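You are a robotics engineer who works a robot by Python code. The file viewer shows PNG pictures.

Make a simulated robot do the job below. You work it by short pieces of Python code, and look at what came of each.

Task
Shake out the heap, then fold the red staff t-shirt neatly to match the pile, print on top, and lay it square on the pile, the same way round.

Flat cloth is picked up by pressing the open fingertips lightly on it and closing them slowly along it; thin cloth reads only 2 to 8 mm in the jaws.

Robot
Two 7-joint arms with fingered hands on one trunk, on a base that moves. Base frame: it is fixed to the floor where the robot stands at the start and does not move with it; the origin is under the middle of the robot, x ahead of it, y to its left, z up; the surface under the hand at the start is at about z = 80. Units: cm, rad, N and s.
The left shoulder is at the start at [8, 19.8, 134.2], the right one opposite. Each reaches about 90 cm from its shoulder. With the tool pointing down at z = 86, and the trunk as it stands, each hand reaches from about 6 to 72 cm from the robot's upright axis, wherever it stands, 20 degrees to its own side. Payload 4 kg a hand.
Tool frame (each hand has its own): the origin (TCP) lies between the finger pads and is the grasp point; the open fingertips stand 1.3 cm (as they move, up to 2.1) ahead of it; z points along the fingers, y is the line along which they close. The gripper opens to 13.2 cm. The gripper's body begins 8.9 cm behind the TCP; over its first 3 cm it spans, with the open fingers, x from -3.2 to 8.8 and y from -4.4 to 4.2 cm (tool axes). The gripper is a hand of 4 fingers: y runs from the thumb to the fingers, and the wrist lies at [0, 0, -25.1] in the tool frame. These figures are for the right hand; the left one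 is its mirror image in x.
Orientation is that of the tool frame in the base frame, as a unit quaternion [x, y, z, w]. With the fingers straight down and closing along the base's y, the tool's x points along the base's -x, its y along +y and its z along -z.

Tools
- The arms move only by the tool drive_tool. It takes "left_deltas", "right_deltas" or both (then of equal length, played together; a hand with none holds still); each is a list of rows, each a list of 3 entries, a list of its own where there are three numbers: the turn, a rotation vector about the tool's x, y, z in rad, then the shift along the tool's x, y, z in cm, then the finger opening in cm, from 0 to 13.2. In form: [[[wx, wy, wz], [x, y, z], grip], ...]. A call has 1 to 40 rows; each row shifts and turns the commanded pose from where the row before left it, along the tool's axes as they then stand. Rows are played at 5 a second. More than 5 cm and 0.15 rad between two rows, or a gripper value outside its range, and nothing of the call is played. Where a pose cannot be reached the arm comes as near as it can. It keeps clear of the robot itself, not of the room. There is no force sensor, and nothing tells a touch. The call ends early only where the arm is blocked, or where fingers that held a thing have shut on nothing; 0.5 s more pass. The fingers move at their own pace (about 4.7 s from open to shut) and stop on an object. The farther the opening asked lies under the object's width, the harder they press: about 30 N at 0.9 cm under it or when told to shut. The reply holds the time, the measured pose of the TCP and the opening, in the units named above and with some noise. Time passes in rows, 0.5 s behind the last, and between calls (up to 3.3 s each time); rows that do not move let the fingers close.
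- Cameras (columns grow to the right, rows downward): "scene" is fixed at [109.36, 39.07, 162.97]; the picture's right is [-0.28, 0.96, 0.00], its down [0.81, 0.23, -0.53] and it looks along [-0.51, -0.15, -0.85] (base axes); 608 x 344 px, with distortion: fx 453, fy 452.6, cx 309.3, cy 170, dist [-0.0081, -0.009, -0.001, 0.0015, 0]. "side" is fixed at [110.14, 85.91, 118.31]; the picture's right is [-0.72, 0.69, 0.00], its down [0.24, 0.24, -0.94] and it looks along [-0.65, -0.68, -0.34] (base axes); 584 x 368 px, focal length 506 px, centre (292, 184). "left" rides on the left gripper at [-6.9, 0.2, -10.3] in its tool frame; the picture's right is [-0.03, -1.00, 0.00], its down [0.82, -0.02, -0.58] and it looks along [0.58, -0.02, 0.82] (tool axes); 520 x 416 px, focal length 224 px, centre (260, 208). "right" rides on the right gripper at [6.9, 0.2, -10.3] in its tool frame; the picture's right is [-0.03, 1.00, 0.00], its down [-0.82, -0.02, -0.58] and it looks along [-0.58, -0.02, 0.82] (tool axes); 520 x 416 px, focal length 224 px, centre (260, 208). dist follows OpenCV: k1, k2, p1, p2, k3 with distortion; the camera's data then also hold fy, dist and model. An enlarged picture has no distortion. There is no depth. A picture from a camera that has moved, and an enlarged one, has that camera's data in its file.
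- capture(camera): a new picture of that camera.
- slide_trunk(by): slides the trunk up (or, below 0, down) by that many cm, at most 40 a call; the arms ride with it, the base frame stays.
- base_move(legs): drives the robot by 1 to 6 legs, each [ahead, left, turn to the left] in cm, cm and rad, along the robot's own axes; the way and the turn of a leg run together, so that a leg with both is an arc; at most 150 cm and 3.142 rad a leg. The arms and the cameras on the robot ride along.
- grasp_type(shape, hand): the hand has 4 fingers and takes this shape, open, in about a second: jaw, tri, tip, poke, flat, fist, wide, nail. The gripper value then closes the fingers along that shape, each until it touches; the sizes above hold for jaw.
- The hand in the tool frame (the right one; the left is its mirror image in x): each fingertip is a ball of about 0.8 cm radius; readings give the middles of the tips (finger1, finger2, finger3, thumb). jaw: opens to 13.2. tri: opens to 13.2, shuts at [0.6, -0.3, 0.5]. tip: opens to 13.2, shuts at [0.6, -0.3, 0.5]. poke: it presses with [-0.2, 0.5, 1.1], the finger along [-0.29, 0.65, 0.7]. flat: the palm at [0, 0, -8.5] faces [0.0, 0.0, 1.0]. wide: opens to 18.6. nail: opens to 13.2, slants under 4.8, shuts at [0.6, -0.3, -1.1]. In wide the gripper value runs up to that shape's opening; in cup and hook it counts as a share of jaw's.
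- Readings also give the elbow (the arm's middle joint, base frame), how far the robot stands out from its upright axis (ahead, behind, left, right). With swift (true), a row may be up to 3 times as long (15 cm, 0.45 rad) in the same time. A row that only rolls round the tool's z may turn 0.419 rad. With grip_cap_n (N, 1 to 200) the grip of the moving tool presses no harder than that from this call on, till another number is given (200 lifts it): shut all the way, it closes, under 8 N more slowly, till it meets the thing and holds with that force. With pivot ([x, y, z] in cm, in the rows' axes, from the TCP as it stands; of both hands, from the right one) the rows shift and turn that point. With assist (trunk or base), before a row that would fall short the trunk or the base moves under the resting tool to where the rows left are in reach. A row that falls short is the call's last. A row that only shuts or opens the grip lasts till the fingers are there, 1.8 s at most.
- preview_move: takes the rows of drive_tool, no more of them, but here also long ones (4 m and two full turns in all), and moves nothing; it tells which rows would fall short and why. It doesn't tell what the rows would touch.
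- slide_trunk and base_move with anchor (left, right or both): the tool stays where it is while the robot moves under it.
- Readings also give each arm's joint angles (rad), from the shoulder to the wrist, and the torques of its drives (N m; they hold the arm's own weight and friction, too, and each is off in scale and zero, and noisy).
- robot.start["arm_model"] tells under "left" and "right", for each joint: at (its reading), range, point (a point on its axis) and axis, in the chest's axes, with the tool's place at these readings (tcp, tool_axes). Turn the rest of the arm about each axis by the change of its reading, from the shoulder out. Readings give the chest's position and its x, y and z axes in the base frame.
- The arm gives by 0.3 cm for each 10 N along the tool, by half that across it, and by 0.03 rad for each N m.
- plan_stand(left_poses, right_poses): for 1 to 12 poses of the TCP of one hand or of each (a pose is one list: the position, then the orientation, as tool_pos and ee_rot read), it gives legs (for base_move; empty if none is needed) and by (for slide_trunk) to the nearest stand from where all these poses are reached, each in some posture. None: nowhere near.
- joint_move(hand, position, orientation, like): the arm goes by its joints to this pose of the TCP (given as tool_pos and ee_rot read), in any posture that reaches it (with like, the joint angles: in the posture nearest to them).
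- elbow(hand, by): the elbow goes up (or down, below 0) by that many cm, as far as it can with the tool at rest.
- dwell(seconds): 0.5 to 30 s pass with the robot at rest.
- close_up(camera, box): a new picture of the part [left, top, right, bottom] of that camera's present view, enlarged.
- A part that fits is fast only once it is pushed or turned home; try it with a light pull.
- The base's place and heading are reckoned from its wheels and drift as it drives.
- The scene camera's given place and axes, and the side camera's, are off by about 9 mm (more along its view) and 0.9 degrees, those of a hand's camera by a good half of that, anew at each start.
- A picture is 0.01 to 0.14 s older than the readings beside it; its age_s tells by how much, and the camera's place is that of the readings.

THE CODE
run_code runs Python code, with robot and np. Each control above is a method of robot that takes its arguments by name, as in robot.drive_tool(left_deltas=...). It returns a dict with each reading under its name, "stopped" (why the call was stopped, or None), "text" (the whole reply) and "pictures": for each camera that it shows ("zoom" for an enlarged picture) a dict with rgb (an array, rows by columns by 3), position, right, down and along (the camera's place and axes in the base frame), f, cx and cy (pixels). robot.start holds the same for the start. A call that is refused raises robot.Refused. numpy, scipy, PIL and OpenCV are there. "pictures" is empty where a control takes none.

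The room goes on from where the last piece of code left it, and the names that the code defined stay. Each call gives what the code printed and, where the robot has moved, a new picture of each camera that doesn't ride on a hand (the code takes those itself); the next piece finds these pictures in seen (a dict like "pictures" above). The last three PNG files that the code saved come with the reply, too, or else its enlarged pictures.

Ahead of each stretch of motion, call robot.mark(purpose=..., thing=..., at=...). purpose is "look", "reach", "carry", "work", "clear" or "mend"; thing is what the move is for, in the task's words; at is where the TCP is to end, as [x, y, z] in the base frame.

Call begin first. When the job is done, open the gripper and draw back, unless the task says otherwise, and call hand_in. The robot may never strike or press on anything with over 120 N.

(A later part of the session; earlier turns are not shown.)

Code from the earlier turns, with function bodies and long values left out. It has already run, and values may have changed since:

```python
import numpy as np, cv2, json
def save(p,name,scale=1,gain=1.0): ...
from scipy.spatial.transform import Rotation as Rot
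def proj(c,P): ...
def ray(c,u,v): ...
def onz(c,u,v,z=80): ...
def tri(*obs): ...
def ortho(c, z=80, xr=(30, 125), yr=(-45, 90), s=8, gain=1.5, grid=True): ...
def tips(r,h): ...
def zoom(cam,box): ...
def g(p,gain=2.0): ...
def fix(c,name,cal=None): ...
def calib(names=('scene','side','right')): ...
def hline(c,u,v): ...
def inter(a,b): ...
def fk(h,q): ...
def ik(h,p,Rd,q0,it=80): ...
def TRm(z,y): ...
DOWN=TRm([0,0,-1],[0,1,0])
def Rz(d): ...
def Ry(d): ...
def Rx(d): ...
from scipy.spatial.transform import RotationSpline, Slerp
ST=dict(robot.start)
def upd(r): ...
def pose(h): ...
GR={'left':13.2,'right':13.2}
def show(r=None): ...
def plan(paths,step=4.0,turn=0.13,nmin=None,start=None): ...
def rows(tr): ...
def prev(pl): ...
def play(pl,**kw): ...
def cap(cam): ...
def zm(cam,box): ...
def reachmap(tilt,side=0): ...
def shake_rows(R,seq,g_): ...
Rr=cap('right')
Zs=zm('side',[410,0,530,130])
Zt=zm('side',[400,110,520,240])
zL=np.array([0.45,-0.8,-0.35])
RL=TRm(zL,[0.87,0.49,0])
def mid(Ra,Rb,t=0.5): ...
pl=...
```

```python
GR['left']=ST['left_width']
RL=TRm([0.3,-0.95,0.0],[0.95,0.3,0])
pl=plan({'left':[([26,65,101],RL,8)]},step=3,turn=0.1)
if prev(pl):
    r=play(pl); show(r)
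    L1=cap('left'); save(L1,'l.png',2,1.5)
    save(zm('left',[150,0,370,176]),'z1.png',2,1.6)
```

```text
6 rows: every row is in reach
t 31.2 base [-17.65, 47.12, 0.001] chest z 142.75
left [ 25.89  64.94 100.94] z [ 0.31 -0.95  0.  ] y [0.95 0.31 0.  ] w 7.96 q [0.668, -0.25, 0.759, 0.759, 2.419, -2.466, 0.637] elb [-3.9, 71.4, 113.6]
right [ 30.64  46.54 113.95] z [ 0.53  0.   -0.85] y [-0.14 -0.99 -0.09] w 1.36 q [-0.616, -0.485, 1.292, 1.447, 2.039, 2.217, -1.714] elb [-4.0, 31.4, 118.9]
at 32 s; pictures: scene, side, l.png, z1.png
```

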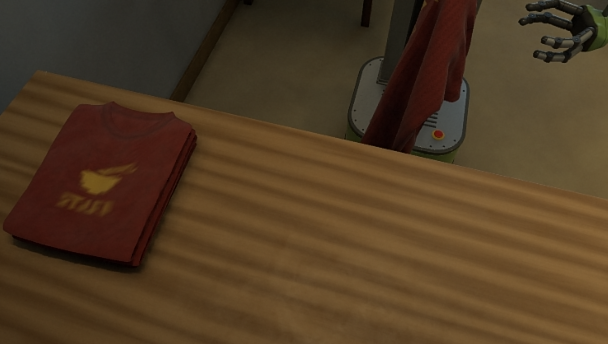

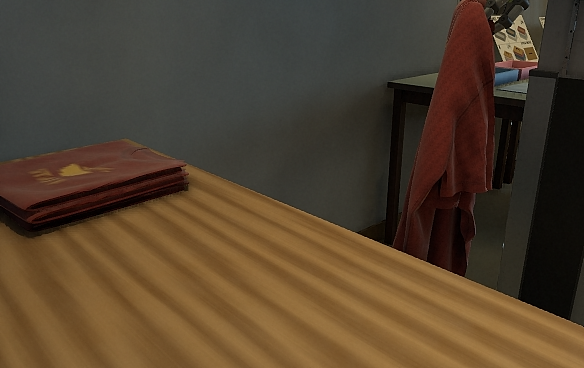

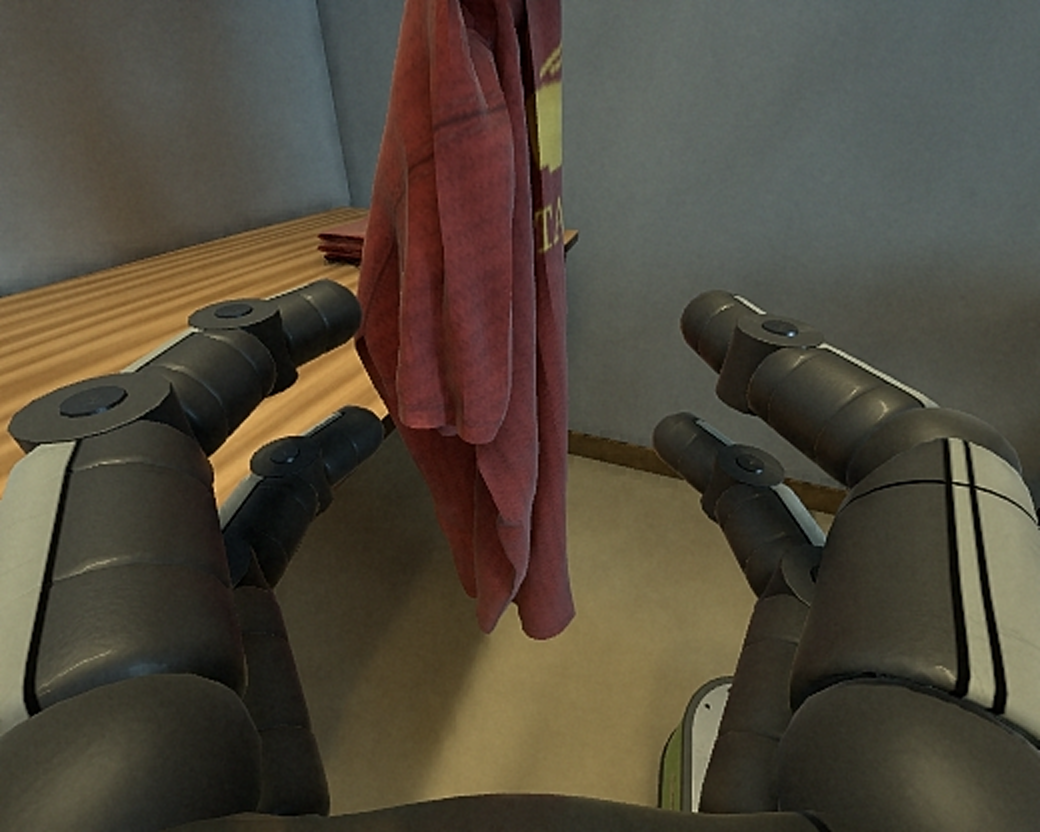

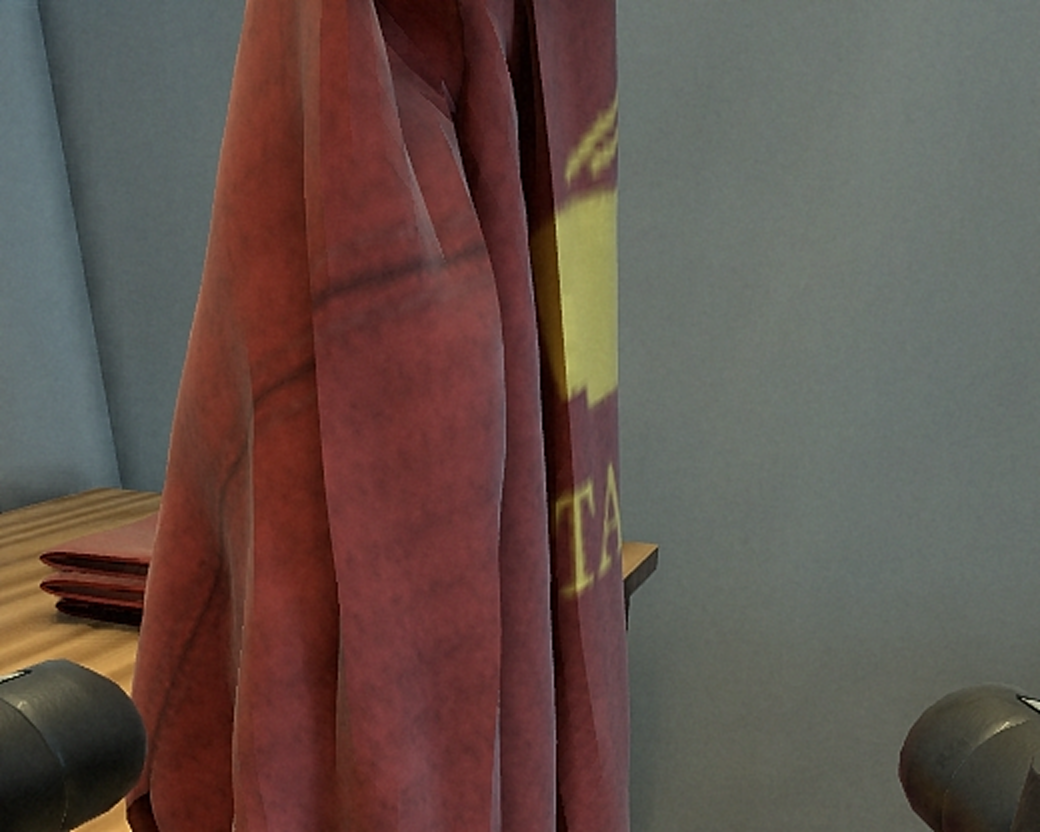

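```python
Lz=zm('left',[150,0,370,176]); Lz2=zm('left',[200,0,300,80]); save(Lz2,'z1.png',2,1.8)
Zs=zm('side',[440,40,520,120]); save(Zs,'z2.png',2,2.0)
Zc=zm('scene',[410,0,500,60]); save(Zc,'z3.png',2,2.0)
```

```text
at 32 s; pictures: z1.png, z2.png, z3.png
```

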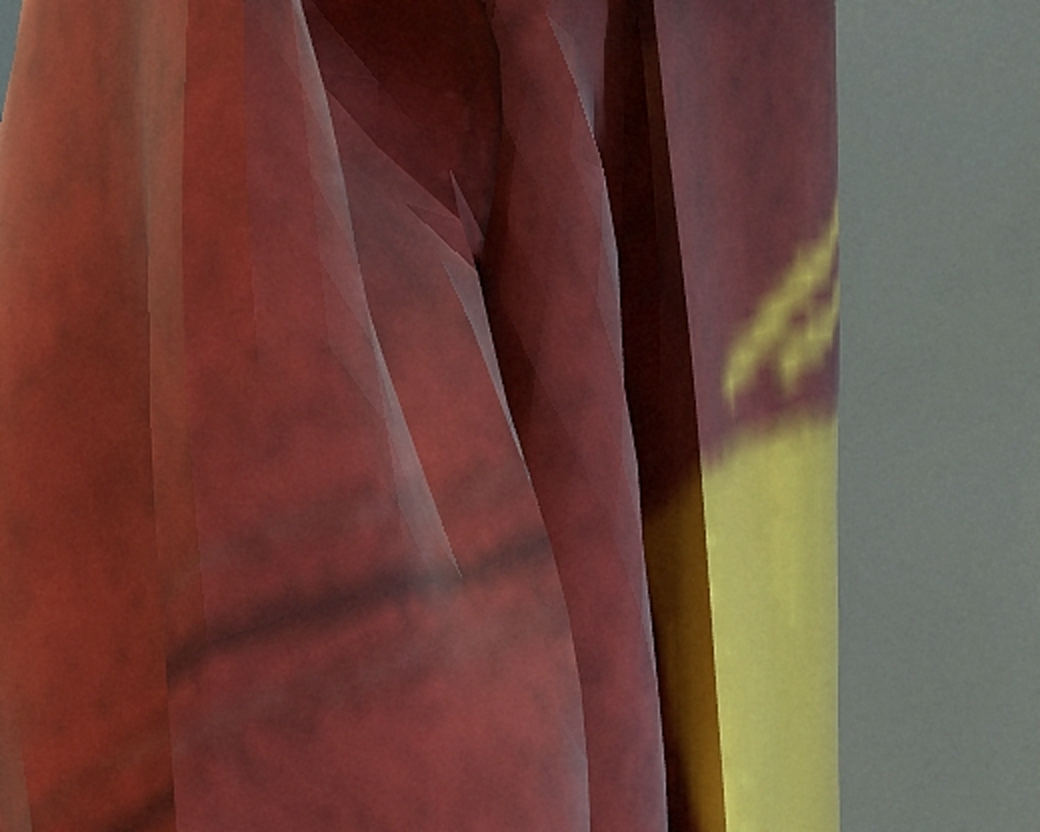

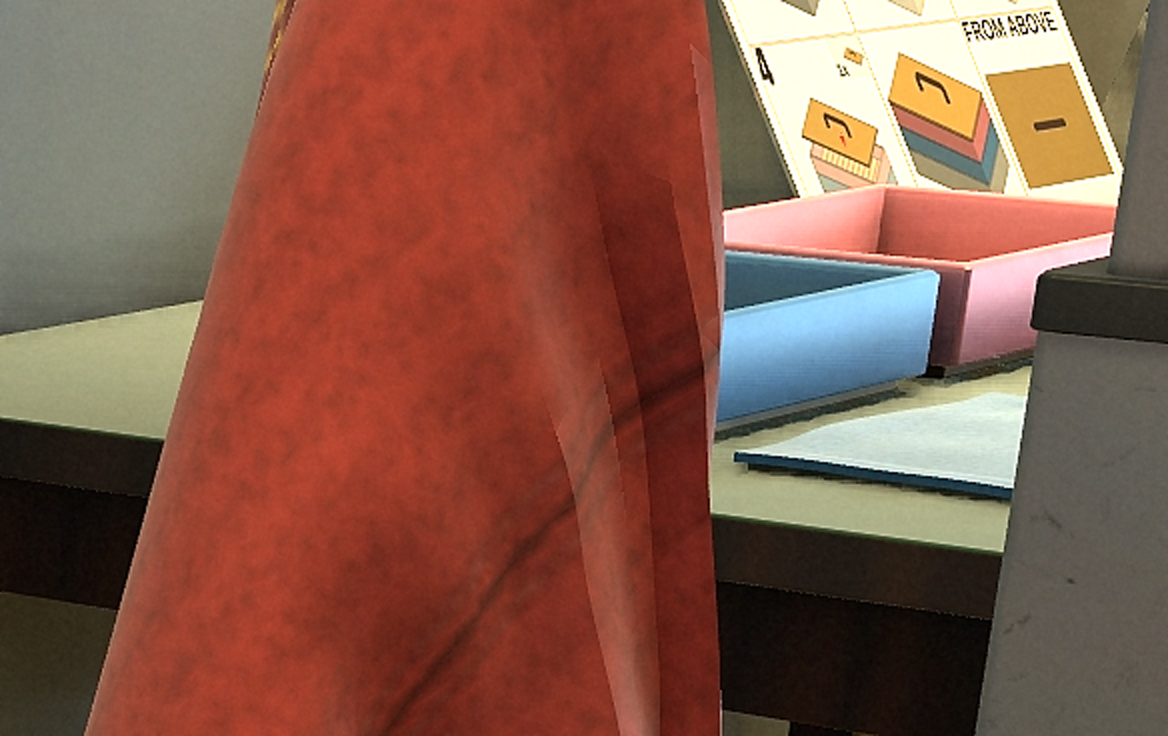

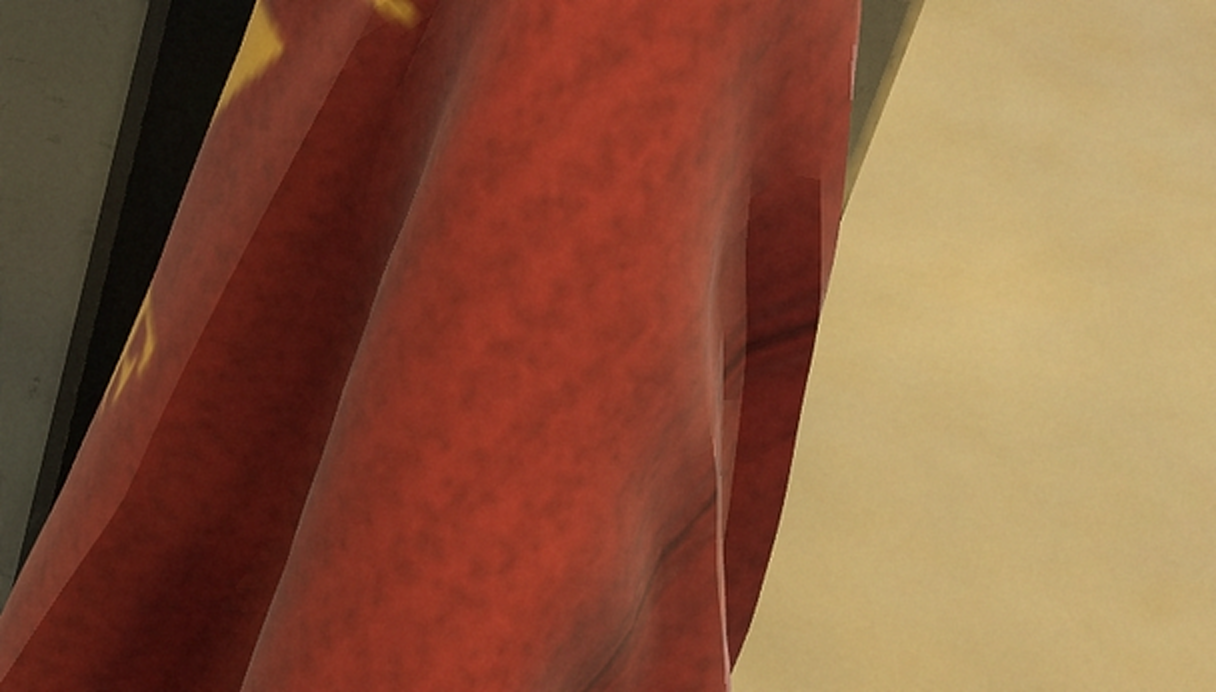

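```python
print(tri((Lz2,84,336),(Zs,352.5,185),(Zc,408.5,162.5)), tri((Zs,352.5,185),(Zc,408.5,162.5)))
print(tri((Lz,127.5,202.5),(Zs,287,250),(Zc,359,248)), tri((Zs,287,250),(Zc,359,248)))
print('seam end side',tri((Lz2,230,289),(Zs,359,177)))
def aty(c,u,v,y):
    d=ray(c,u,v); return c['position']+d*(y-c['position'][1])/d[1]
for y in (52,50,48,46): print(y,aty(Lz2,274,268,y),aty(Lz2,320,268,y),aty(Lz2,84,336,y))
print(proj(L1,tips(ST,'left'))*2)
```

```text
(array([ 35.01,  51.27, 106.21]), [np.float64(0.22471960636434096), np.float64(0.1764599384420204), np.float64(0.09424288089875399)]) (array([ 34.85,  51.26, 106.01]), [np.float64(0.02514412004394039), np.float64(0.025144120043927822)])
(array([ 37.13,  50.37, 104.21]), [np.float64(0.1661405337312878), np.float64(0.12797002271500477), np.float64(0.06012015885437583)]) (array([ 37.04,  50.38, 104.07]), [np.float64(0.011492812262717565), np.float64(0.011492812262711151)])
seam end side (array([ 32.44,  50.36, 106.6 ]), [np.float64(0.6528142526251389), np.float64(0.6528142526251611)])
52 [ 30.91  52.   107.61] [ 30.08  52.   107.63] [ 34.59  52.   106.47]
50 [ 31.6   50.   107.59] [ 30.71  50.   107.62] [ 35.61  50.   106.36]
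48 [ 32.3   48.   107.58] [ 31.33  48.   107.6 ] [ 36.63  48.   106.25]
46 [ 33.    46.   107.56] [ 31.96  46.   107.59] [ 37.65  46.   106.14]
[[338.83 330.01]
 [363.2  437.1 ]
 [671.31 440.39]
 [700.33 335.45]]
at 32 s; pictures: none, as the robot has not moved
```

```python
zL=np.array([0.55,-0.835,0]); RL=TRm(zL,[0.835,0.55,0])
G1=np.array([33.3,49.5,106.6])
robot.mark(purpose='reach',thing="t-shirt's left shoulder",at=G1.tolist())
pl=plan({'left':[(G1-4*zL,RL,5.2)]},step=2.5,turn=0.1)
if prev(pl):
    r=play(pl); show(r)
    L2=cap('left'); save(L2,'l.png',2,1.5)
    save(zm('side',[420,0,584,130]),'z1.png',2,2.0)
```

```text
6 rows: every row is in reach
t 34.2 base [-17.65, 47.12, 0.001] chest z 142.75
left [ 30.97  52.64 106.75] z [ 0.54 -0.84  0.  ] y [0.84 0.54 0.  ] w 5.1 q [0.248, -0.628, 0.88, 1.206, 2.042, -1.489, 0.309] elb [-11.7, 66.4, 113.8]
right [ 30.67  46.5  113.94] z [ 0.53  0.   -0.85] y [-0.14 -0.99 -0.09] w 1.36 q [-0.614, -0.482, 1.29, 1.445, 2.04, 2.217, -1.714] elb [-3.9, 31.4, 118.9]
at 34 s; pictures: scene, side, l.png, z1.png
```

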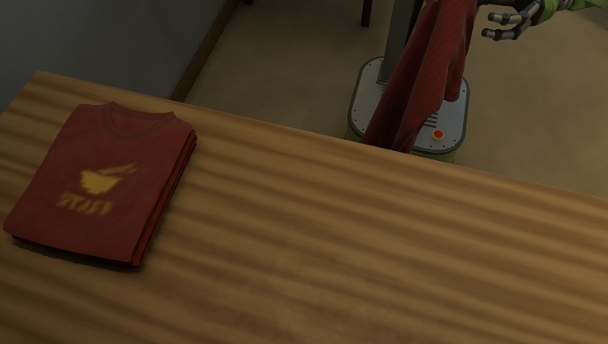

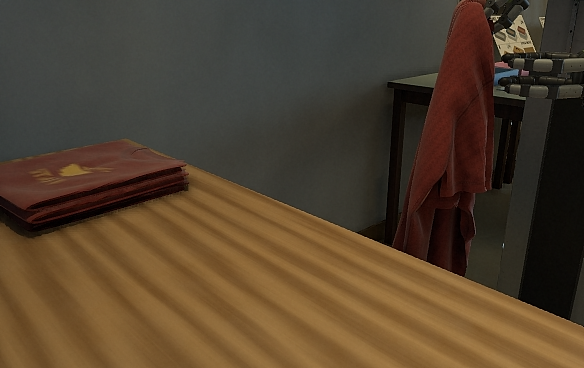

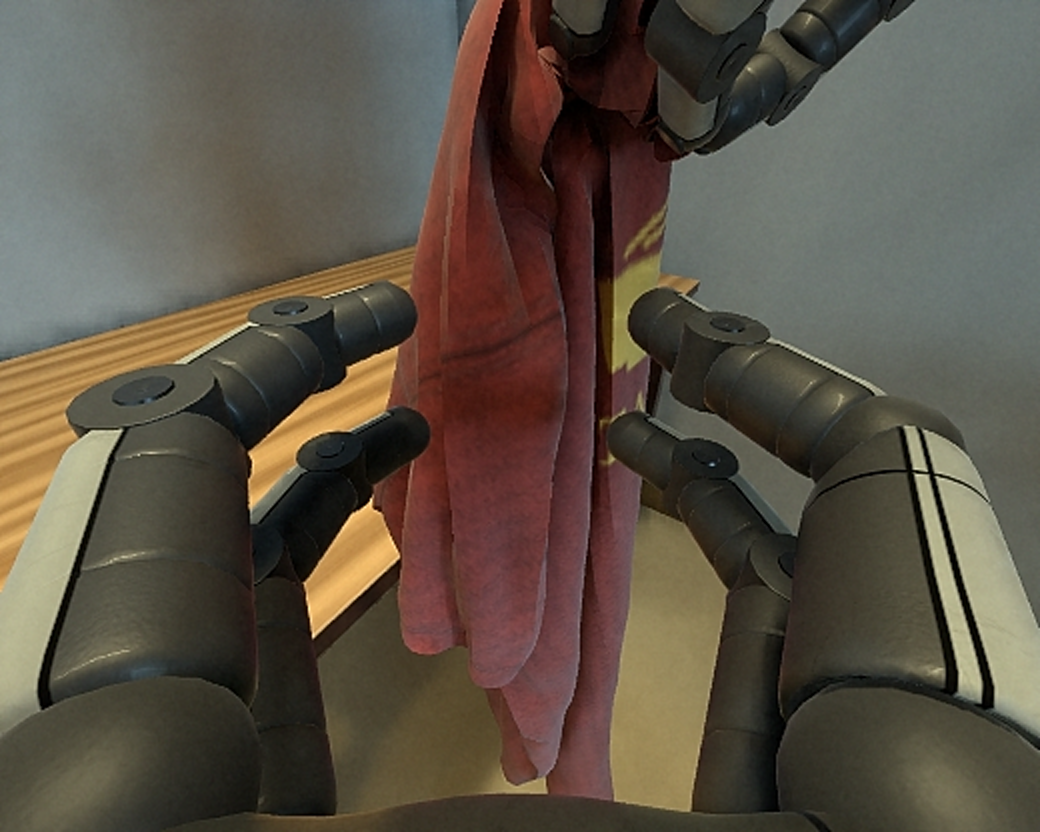

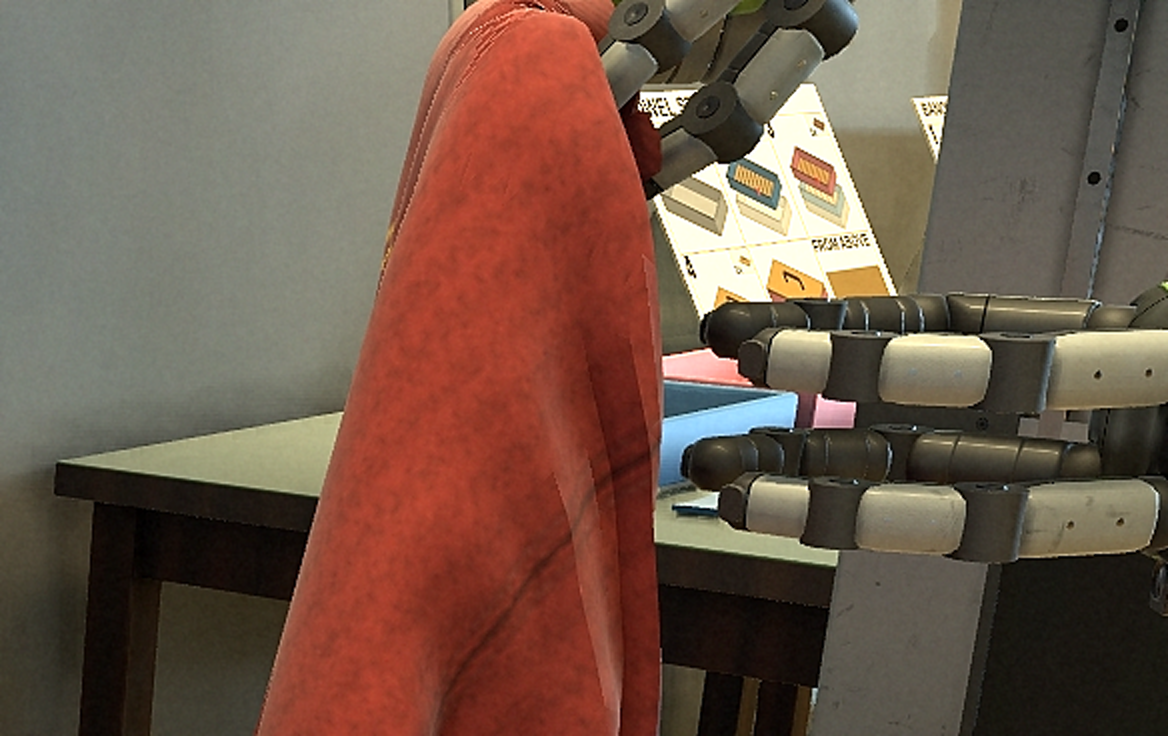

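```python
print('tip',tri((Lz2,274,268),(L2,280,157.5)))
print('ridge',tri((Lz2,84,336),(L2,221.5,180)))
print('notch',tri((Lz2,238,130),(L2,276.5,95)))
print('bowl corner',tri((Lz2,351,232),(L2,306,139)))
print('mid',tri((Lz2,230,289),(L2,263,165)))
print(tips(ST,'left'))
save(zm('left',[190,20,350,220]),'z1.png',2,1.8)
```

```text
tip (array([ 32.11,  48.48, 107.57]), [np.float64(0.018944280469227574), np.float64(0.018944280469258345)])
ridge (array([ 34.73,  51.67, 106.44]), [np.float64(0.034966214675544276), np.float64(0.03496621467554313)])
notch (array([ 35.25,  43.06, 110.29]), [np.float64(0.37577322848555644), np.float64(0.37577322848555517)])
bowl corner (array([ 31.42,  45.71, 108.24]), [np.float64(0.03556189641433621), np.float64(0.03556189641434655)])
mid (array([ 32.69,  49.62, 107.25]), [np.float64(0.05725231287416804), np.float64(0.057252312874169806)])
[[ 34.04  53.98 108.58]
 [ 34.13  54.07 104.94]
 [ 28.39  50.4  104.9 ]
 [ 28.47  50.27 108.58]]
at 34 s; pictures: z1.png
```

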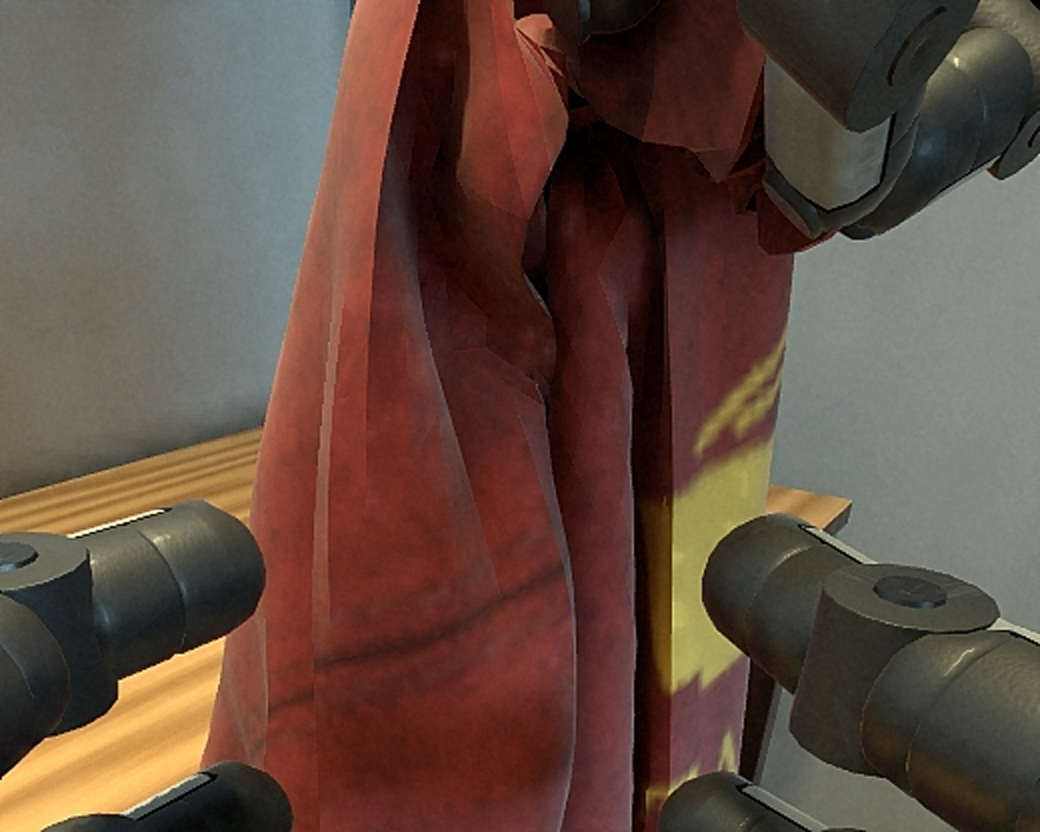

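```python
G1=np.array([33.2,49.5,106.3])
pl=plan({'left':[(G1,RL,5.0),(None,None,0)]},step=1.3,nmin=[3,9])
if prev(pl):
    r=play(pl); r=upd(robot.drive_tool(left_deltas=[[[0,0,0],[0,0,0],0]])); show(r); print(ST['left_fingertips'])
    L2=cap('left'); save(zm('left',[160,20,360,260]),'l.png',2,1.8)
    save(zm('side',[420,0,584,130]),'z1.png',2,2.0)
```

```text
12 rows: every row is in reach
t 38.9 base [-17.65, 47.12, 0.001] chest z 142.75
left [ 33.17  49.61 106.3 ] z [ 0.55 -0.83  0.  ] y [0.83 0.55 0.  ] w 1.05 q [0.122, -0.572, 0.853, 1.169, 2.0, -1.312, 0.234] elb [-10.5, 66.9, 113.5]
right [ 30.65  46.49 113.94] z [ 0.53  0.   -0.85] y [-0.14 -0.99 -0.09] w 1.36 q [-0.616, -0.483, 1.292, 1.447, 2.039, 2.217, -1.714] elb [-3.9, 31.4, 118.9]
[[-1.79, 0.7, 0.3], [1.81, 0.71, 0.34], [1.78, -0.88, 0.37], [-1.79, -0.83, 0.27]]
at 39 s; pictures: scene, side, l.png, z1.png
```

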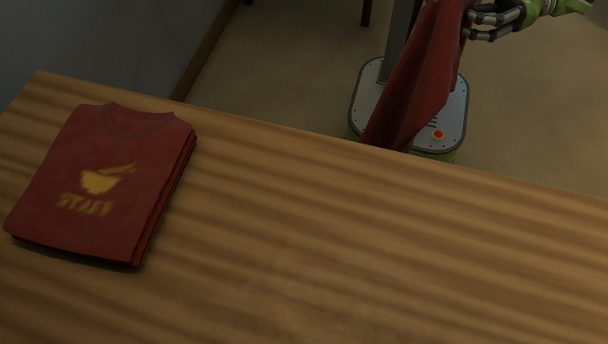

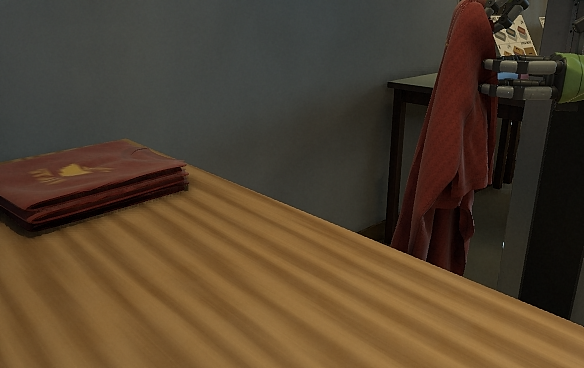

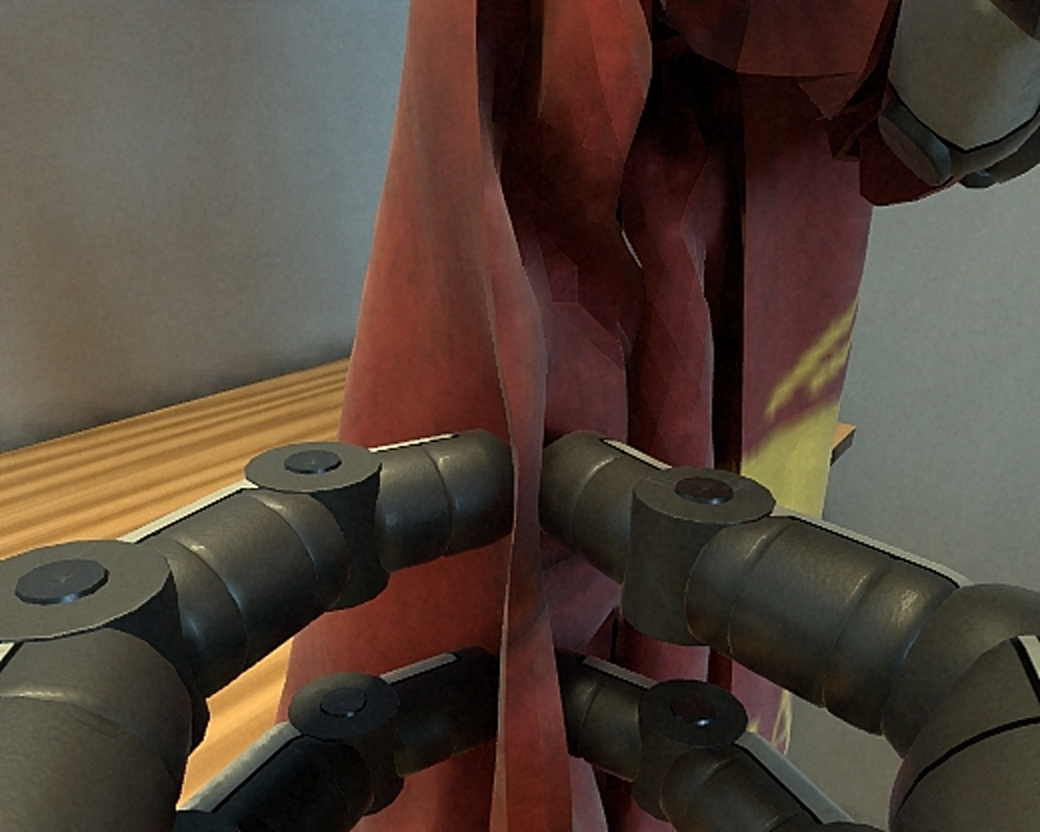

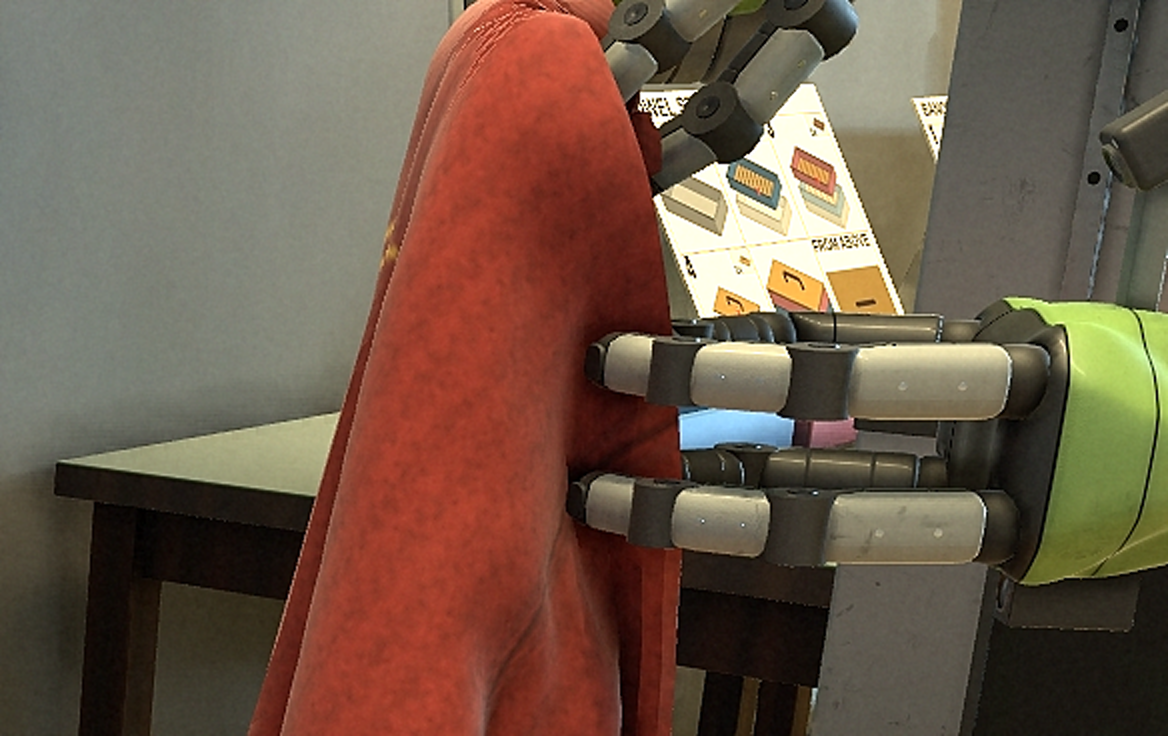

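```python
pR,RR=pose('right'); pL,RL=pose('left')
RL2=Ry(-50)@Rz(-90)@DOWN
RR2=TRm([0.6,0.55,-0.55],[-0.68,0.73,0])
paths={'right':[(pR-5*RR[:,2]+[0,-3,0],RR,9),([29,33,113],mid(RR,RR2,0.35),9),([28,28,103],mid(RR,RR2,0.7),8),([28,28,97],RR2,8)],
       'left':[(pL+[0.5,1.5,0],RL,0),([35,54,110],mid(RL,RL2,0.3),0),([35,54,120],mid(RL,RL2,0.65),0),([35,53,131],RL2,0)]}
pl=plan(paths,step=3.5,turn=0.12,start={'right':(pR,RR,9),'left':(pL,RL,0)})
prev(pl)
def track(h,tr):
    q=np.array(ST[h+'_joint angles']); C=np.array(ST['chest position']); A=np.array(ST['chest axes']).T; o=[]
    for p,R in zip(tr[0],tr[1]):
        q,e=ik(h,A.T@(p-C),A.T@R,q); o.append(np.r_[q,e])
    return np.array(o)
for h in pl: print(track(h,pl[h])[::3])
```

```text
23 rows: right hand would fall short: row 15, 16, 17, 18, 19, 20, 21, 22, 23 (row 15: joint 5 at its end (1 is at the shoulder); short by 0.6 cm and 0.052 rad; another posture of the arm reaches the last pose; with assist the robot looks for a place from which the rows are in reach)
[[-0.61 -0.47  1.29  1.44  2.04  2.21 -1.71  0.  ]
 [-0.48 -0.64  1.45  1.57  2.02  2.4  -1.82  0.  ]
 [-0.22 -0.61  1.32  1.67  2.24  2.44 -1.68  0.  ]
 [ 0.02 -0.55  1.15  1.73  2.49  2.43 -1.48  0.  ]
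 [ 0.21 -0.5   0.95  1.79  2.75  2.33 -1.23  0.  ]
 [ 0.36  0.08 -0.21  2.37  2.86  2.41 -1.04  0.5 ]
 [ 0.4  -0.01 -0.02  2.23  2.86  2.45 -0.79  4.56]
 [ 0.43 -0.01 -0.02  2.22  2.86  2.47 -0.5   8.46]]
[[ 0.12 -0.56  0.85  1.16  2.   -1.31  0.24  0.  ]
 [ 0.19 -0.56  0.88  1.17  1.93 -1.37  0.28  0.  ]
 [ 0.2  -0.62  0.98  1.26  1.72 -1.36  0.35  0.  ]
 [ 0.17 -0.69  1.08  1.37  1.49 -1.36  0.44  0.  ]
 [ 0.09 -0.77  1.2   1.49  1.21 -1.37  0.57  0.  ]
 [-0.03 -0.81  1.35  1.58  0.94 -1.49  0.74  0.  ]
 [-0.18 -0.79  1.49  1.58  0.7  -1.68  0.89  0.  ]
 [-0.38 -0.69  1.63  1.48  0.47 -1.92  0.98  0.  ]]
at 39 s; pictures: scene, side
```

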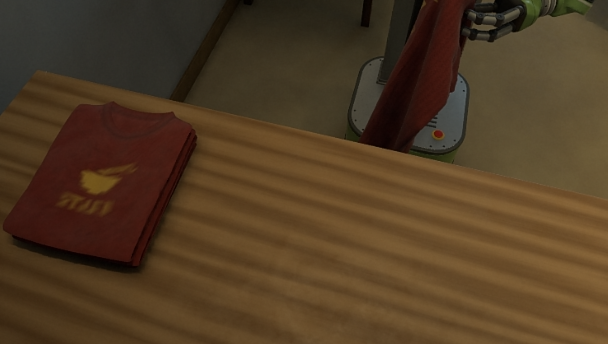

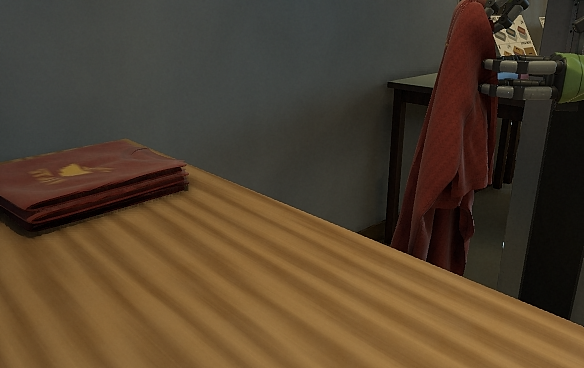

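```python
RR2=Ry(-35)@Rz(135)@DOWN
paths={'right':[(pR-4*RR[:,2]+[0,-3,0],RR,9),([30,36,114],mid(RR,RR2,0.35),9),([30,32,110],mid(RR,RR2,0.7),8),([30,30,106],RR2,8)],
       'left':[(pL+[0.5,1.5,0],RL,0),([35,54,110],mid(RL,RL2,0.3),0),([35,55,119],mid(RL,RL2,0.65),0),([35,55,129],RL2,0)]}
pl=plan(paths,step=3.5,turn=0.12,start={'right':(pR,RR,9),'left':(pL,RL,0)})
if prev(pl):
    robot.mark(purpose='clear',thing='collar',at=[30,30,106])
    r=upd(robot.drive_tool(right_deltas=[[[0,0,0],[0,0,0],7]])); GR['right']=7
    robot.mark(purpose='work',thing='shake out the t-shirt: lift it by the left shoulder',at=[35,55,129])
    r=play(pl); show(r)
    save(zm('side',[350,0,584,300]),'z1.png',2,2.0)
    save(zm('scene',[370,0,600,190]),'z2.png',2,2.0)
    save(cap('right'),'r.png',2,1.4)
```

```text
15 rows: every row is in reach
STOPPED: stopped in row 7 (left hand): the arm was blocked (arm near the robot's body); the commanded pose is now the measured one
t: 42.7
left_tool_pos: [34.98, 53.61, 109.06]
left_ee_rot: [0.44, 0.668, -0.18, 0.573]
left_width: 1.05
left_shape: jaw
left_fingertips: [[-1.79, 0.7, 0.3], [1.81, 0.71, 0.34], [1.78, -0.88, 0.37], [-1.8, -0.79, 0.27]]
left_joint angles: [0.178, -0.677, 1.044, 1.351, 1.562, -1.344, 0.403]
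left_joint torques: [-0.31, 7.44, 15.71, 7.17, 1.28, 0.77, -0.2]
left_elbow: [-10.7, 66.8, 115.3]
right_tool_pos: [29.78, 37.17, 114.63]
right_ee_rot: [0.945, -0.165, 0.277, -0.051]
right_width: 8.81
right_shape: jaw
right_fingertips: [[1.83, 5.18, 0.49], [-1.79, 5.19, 0.47], [-1.81, -5.22, 0.49], [1.89, -5.2
STOPPED stopped in row 7 (left hand): the arm was blocked (arm near the robot's body); the commanded pose is now the measured one
t 42.7 base [-17.66, 47.12, 0.001] chest z 142.75
left [ 34.98  53.61 109.06] z [ 0.61 -0.74 -0.28] y [0.79 0.55 0.26] w 1.05 q [0.178, -0.677, 1.044, 1.351, 1.562, -1.344, 0.403] elb [-10.7, 66.8, 115.3]
right [ 29.78  37.17 114.63] z [ 0.54  0.   -0.84] y [-0.28 -0.94 -0.19] w 8.81 q [-0.354, -0.654, 1.265, 1.707, 2.171, 2.21, -1.742] elb [-7.3, 28.3, 117.8]
at 44 s; pictures: scene, side, z1.png, z2.png, r.png
```

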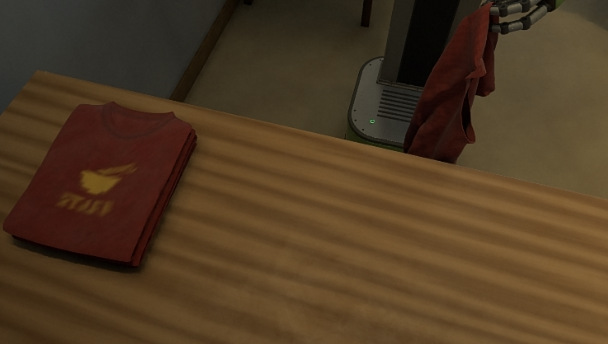

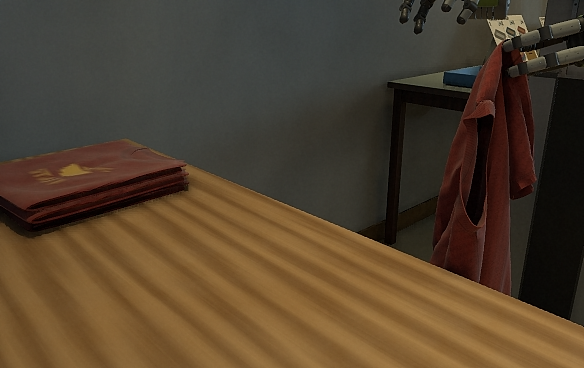

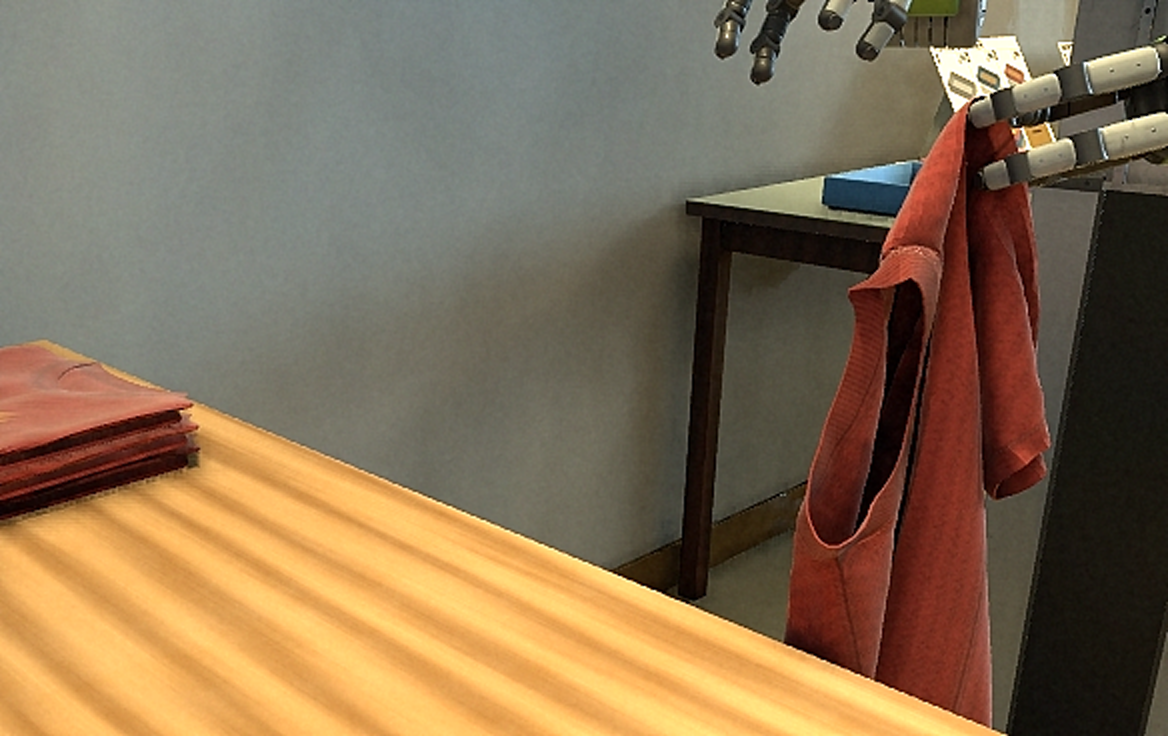

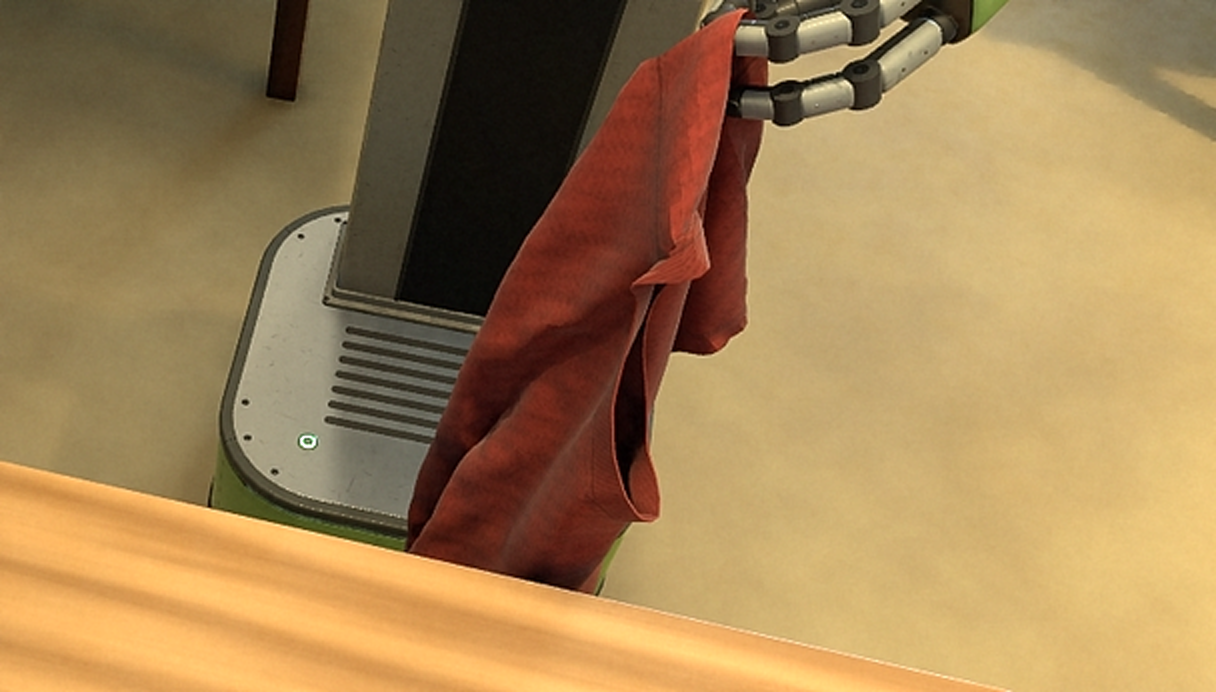

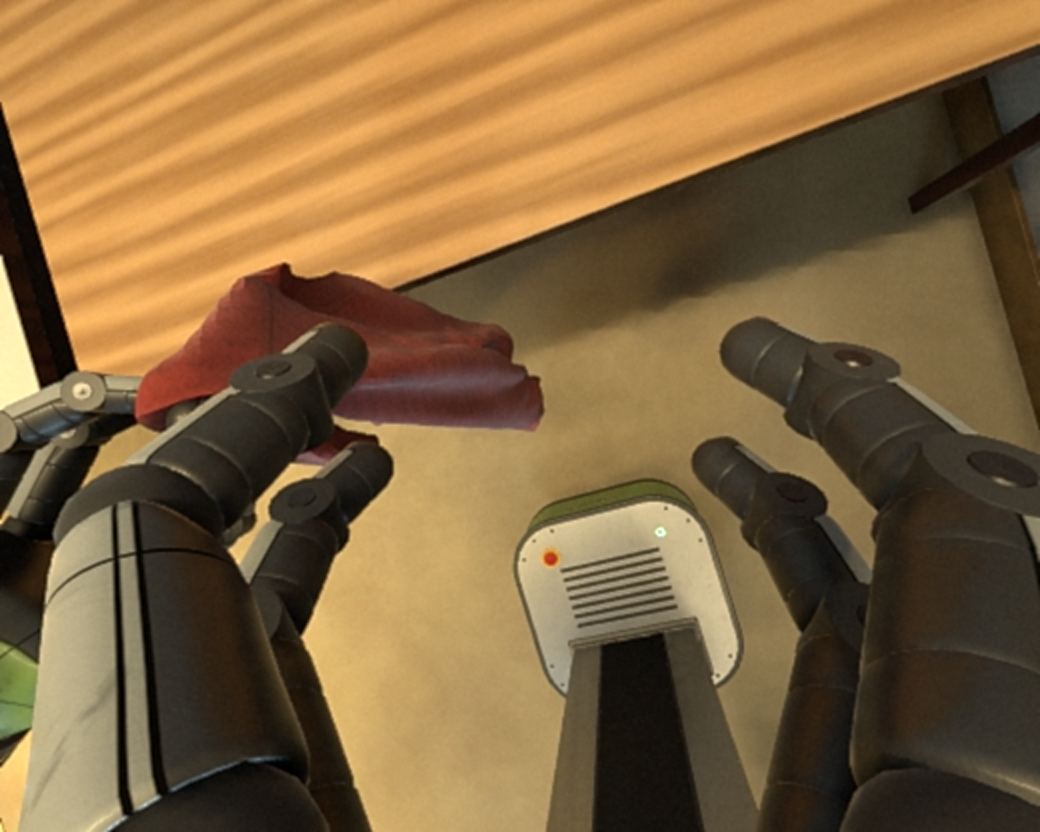

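```python
GR['left']=0; GR['right']=8.8
r=upd(robot.elbow(hand='left',by=4)); show(r)
paths={'right':[([32,33,110],mid(RR,RR2,0.7),8),([33,29,106],RR2,8)],
       'left':[([36,55,119],mid(RL,RL2,0.65),0),([37,55,130],RL2,0)]}
pl=plan(paths,step=3.0,turn=0.1)
prev(pl)
for h in pl: print(track(h,pl[h])[::3])
```

```text
t 47.2 base [-17.65, 47.12, 0.001] chest z 143.02
left [ 34.88  53.55 109.03] z [ 0.61 -0.74 -0.28] y [0.79 0.55 0.26] w 1.05 q [0.178, -0.681, 1.047, 1.339, 1.566, -1.339, 0.391] elb [-10.7, 66.8, 115.6]
right [ 29.74  37.12 114.67] z [ 0.54  0.01 -0.84] y [-0.28 -0.94 -0.19] w 8.77 q [-0.354, -0.654, 1.255, 1.712, 2.178, 2.199, -1.735] elb [-7.4, 28.3, 117.9]
12 rows: every row is in reach
[[-0.35 -0.64  1.25  1.7   2.18  2.2  -1.73  0.  ]
 [-0.28 -0.61  1.14  1.73  2.28  2.1  -1.61  0.02]
 [-0.21 -0.58  1.04  1.75  2.37  2.   -1.48  0.02]
 [-0.13 -0.56  0.96  1.77  2.46  1.91 -1.39  0.02]
 [-0.06 -0.55  0.89  1.77  2.54  1.81 -1.3   0.02]]
[[ 0.18 -0.67  1.05  1.33  1.57 -1.34  0.39  0.  ]
 [ 0.1  -0.76  1.21  1.48  1.21 -1.39  0.57  0.  ]
 [-0.04 -0.78  1.37  1.55  0.88 -1.53  0.75  0.  ]
 [-0.23 -0.71  1.53  1.51  0.6  -1.76  0.88  0.  ]
 [-0.41 -0.54  1.65  1.35  0.36 -2.01  0.92  0.  ]]
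at 47 s; pictures: scene, side
```

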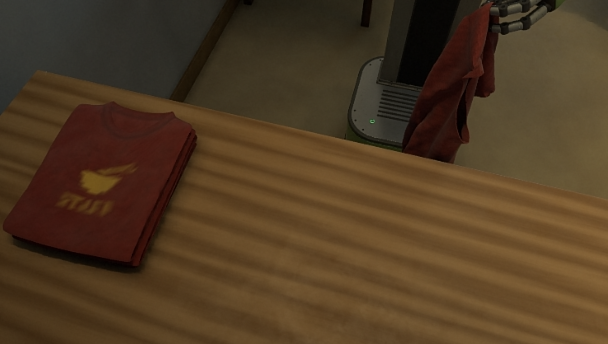

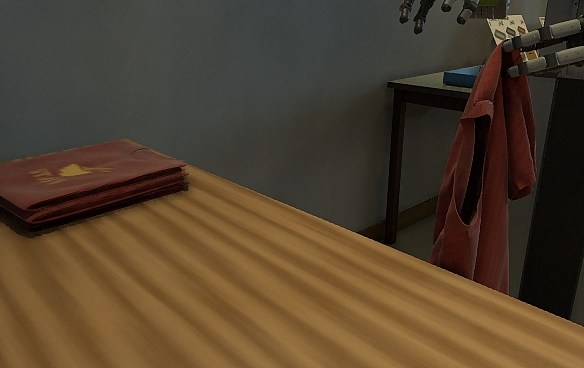

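```python
r=upd(robot.base_move(legs=[[-11,0,0]],anchor='both')); show(r)
pl=plan(paths,step=3.0,turn=0.1)
ok=prev(pl)
T_={h:track(h,pl[h]) for h in pl}
for h in pl: print(T_[h][::3])
if ok and min(T_[h][:,1].min() for h in pl)>-0.55:
    r=play(pl); show(r)
    save(zm('side',[350,0,584,300]),'z1.png',2,2.0)
    save(zm('scene',[370,0,600,190]),'z2.png',2,2.0)
    save(cap('right'),'r.png',2,1.4)
```

```text
t 51.2 base [-29.0, 47.04, 0.001] chest z 143.01
left [ 34.47  53.53 109.06] z [ 0.61 -0.75 -0.28] y [0.79 0.55 0.27] w 1.05 q [0.129, -0.239, 0.934, 0.997, 1.536, -1.276, 0.374] elb [-11.5, 68.2, 116.09]
right [ 29.31  37.06 114.68] z [ 0.54  0.01 -0.84] y [-0.28 -0.94 -0.19] w 8.77 q [-0.253, -0.234, 1.154, 1.337, 2.297, 2.093, -1.738] elb [-9.7, 30.4, 119.4]
12 rows: every row is in reach
[[-0.25 -0.22  1.15  1.33  2.3   2.09 -1.73  0.  ]
 [-0.2  -0.19  1.06  1.34  2.38  1.99 -1.6   0.01]
 [-0.15 -0.17  0.98  1.35  2.45  1.9  -1.47  0.01]
 [-0.09 -0.17  0.91  1.35  2.52  1.81 -1.37  0.01]
 [-0.04 -0.16  0.85  1.36  2.59  1.73 -1.28  0.01]]
[[ 0.13 -0.23  0.93  0.99  1.54 -1.28  0.37  0.  ]
 [ 0.07 -0.29  1.11  1.09  1.19 -1.34  0.55  0.  ]
 [-0.03 -0.28  1.25  1.13  0.88 -1.48  0.7   0.  ]
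 [-0.16 -0.18  1.35  1.1   0.61 -1.68  0.79  0.  ]
 [-0.3  -0.02  1.39  1.01  0.36 -1.86  0.8   0.  ]]
t 54.8 base [-29.0, 47.04, 0.001] chest z 143.01
left [ 37.06  55.03 129.89] z [ 0.76  0.   -0.64] y [0.64 0.   0.76] w 1.05 q [-0.3, -0.03, 1.401, 1.014, 0.363, -1.862, 0.798] elb [-5.0, 62.1, 126.5]
right [ 33.01  28.92 105.99] z [ 0.57 -0.   -0.82] y [-0.58 -0.71 -0.41] w 8.13 q [-0.038, -0.171, 0.859, 1.367, 2.587, 1.733, -1.281] elb [-10.4, 27.9, 115.8]
at 56 s; pictures: scene, side, z1.png, z2.png, r.png
```

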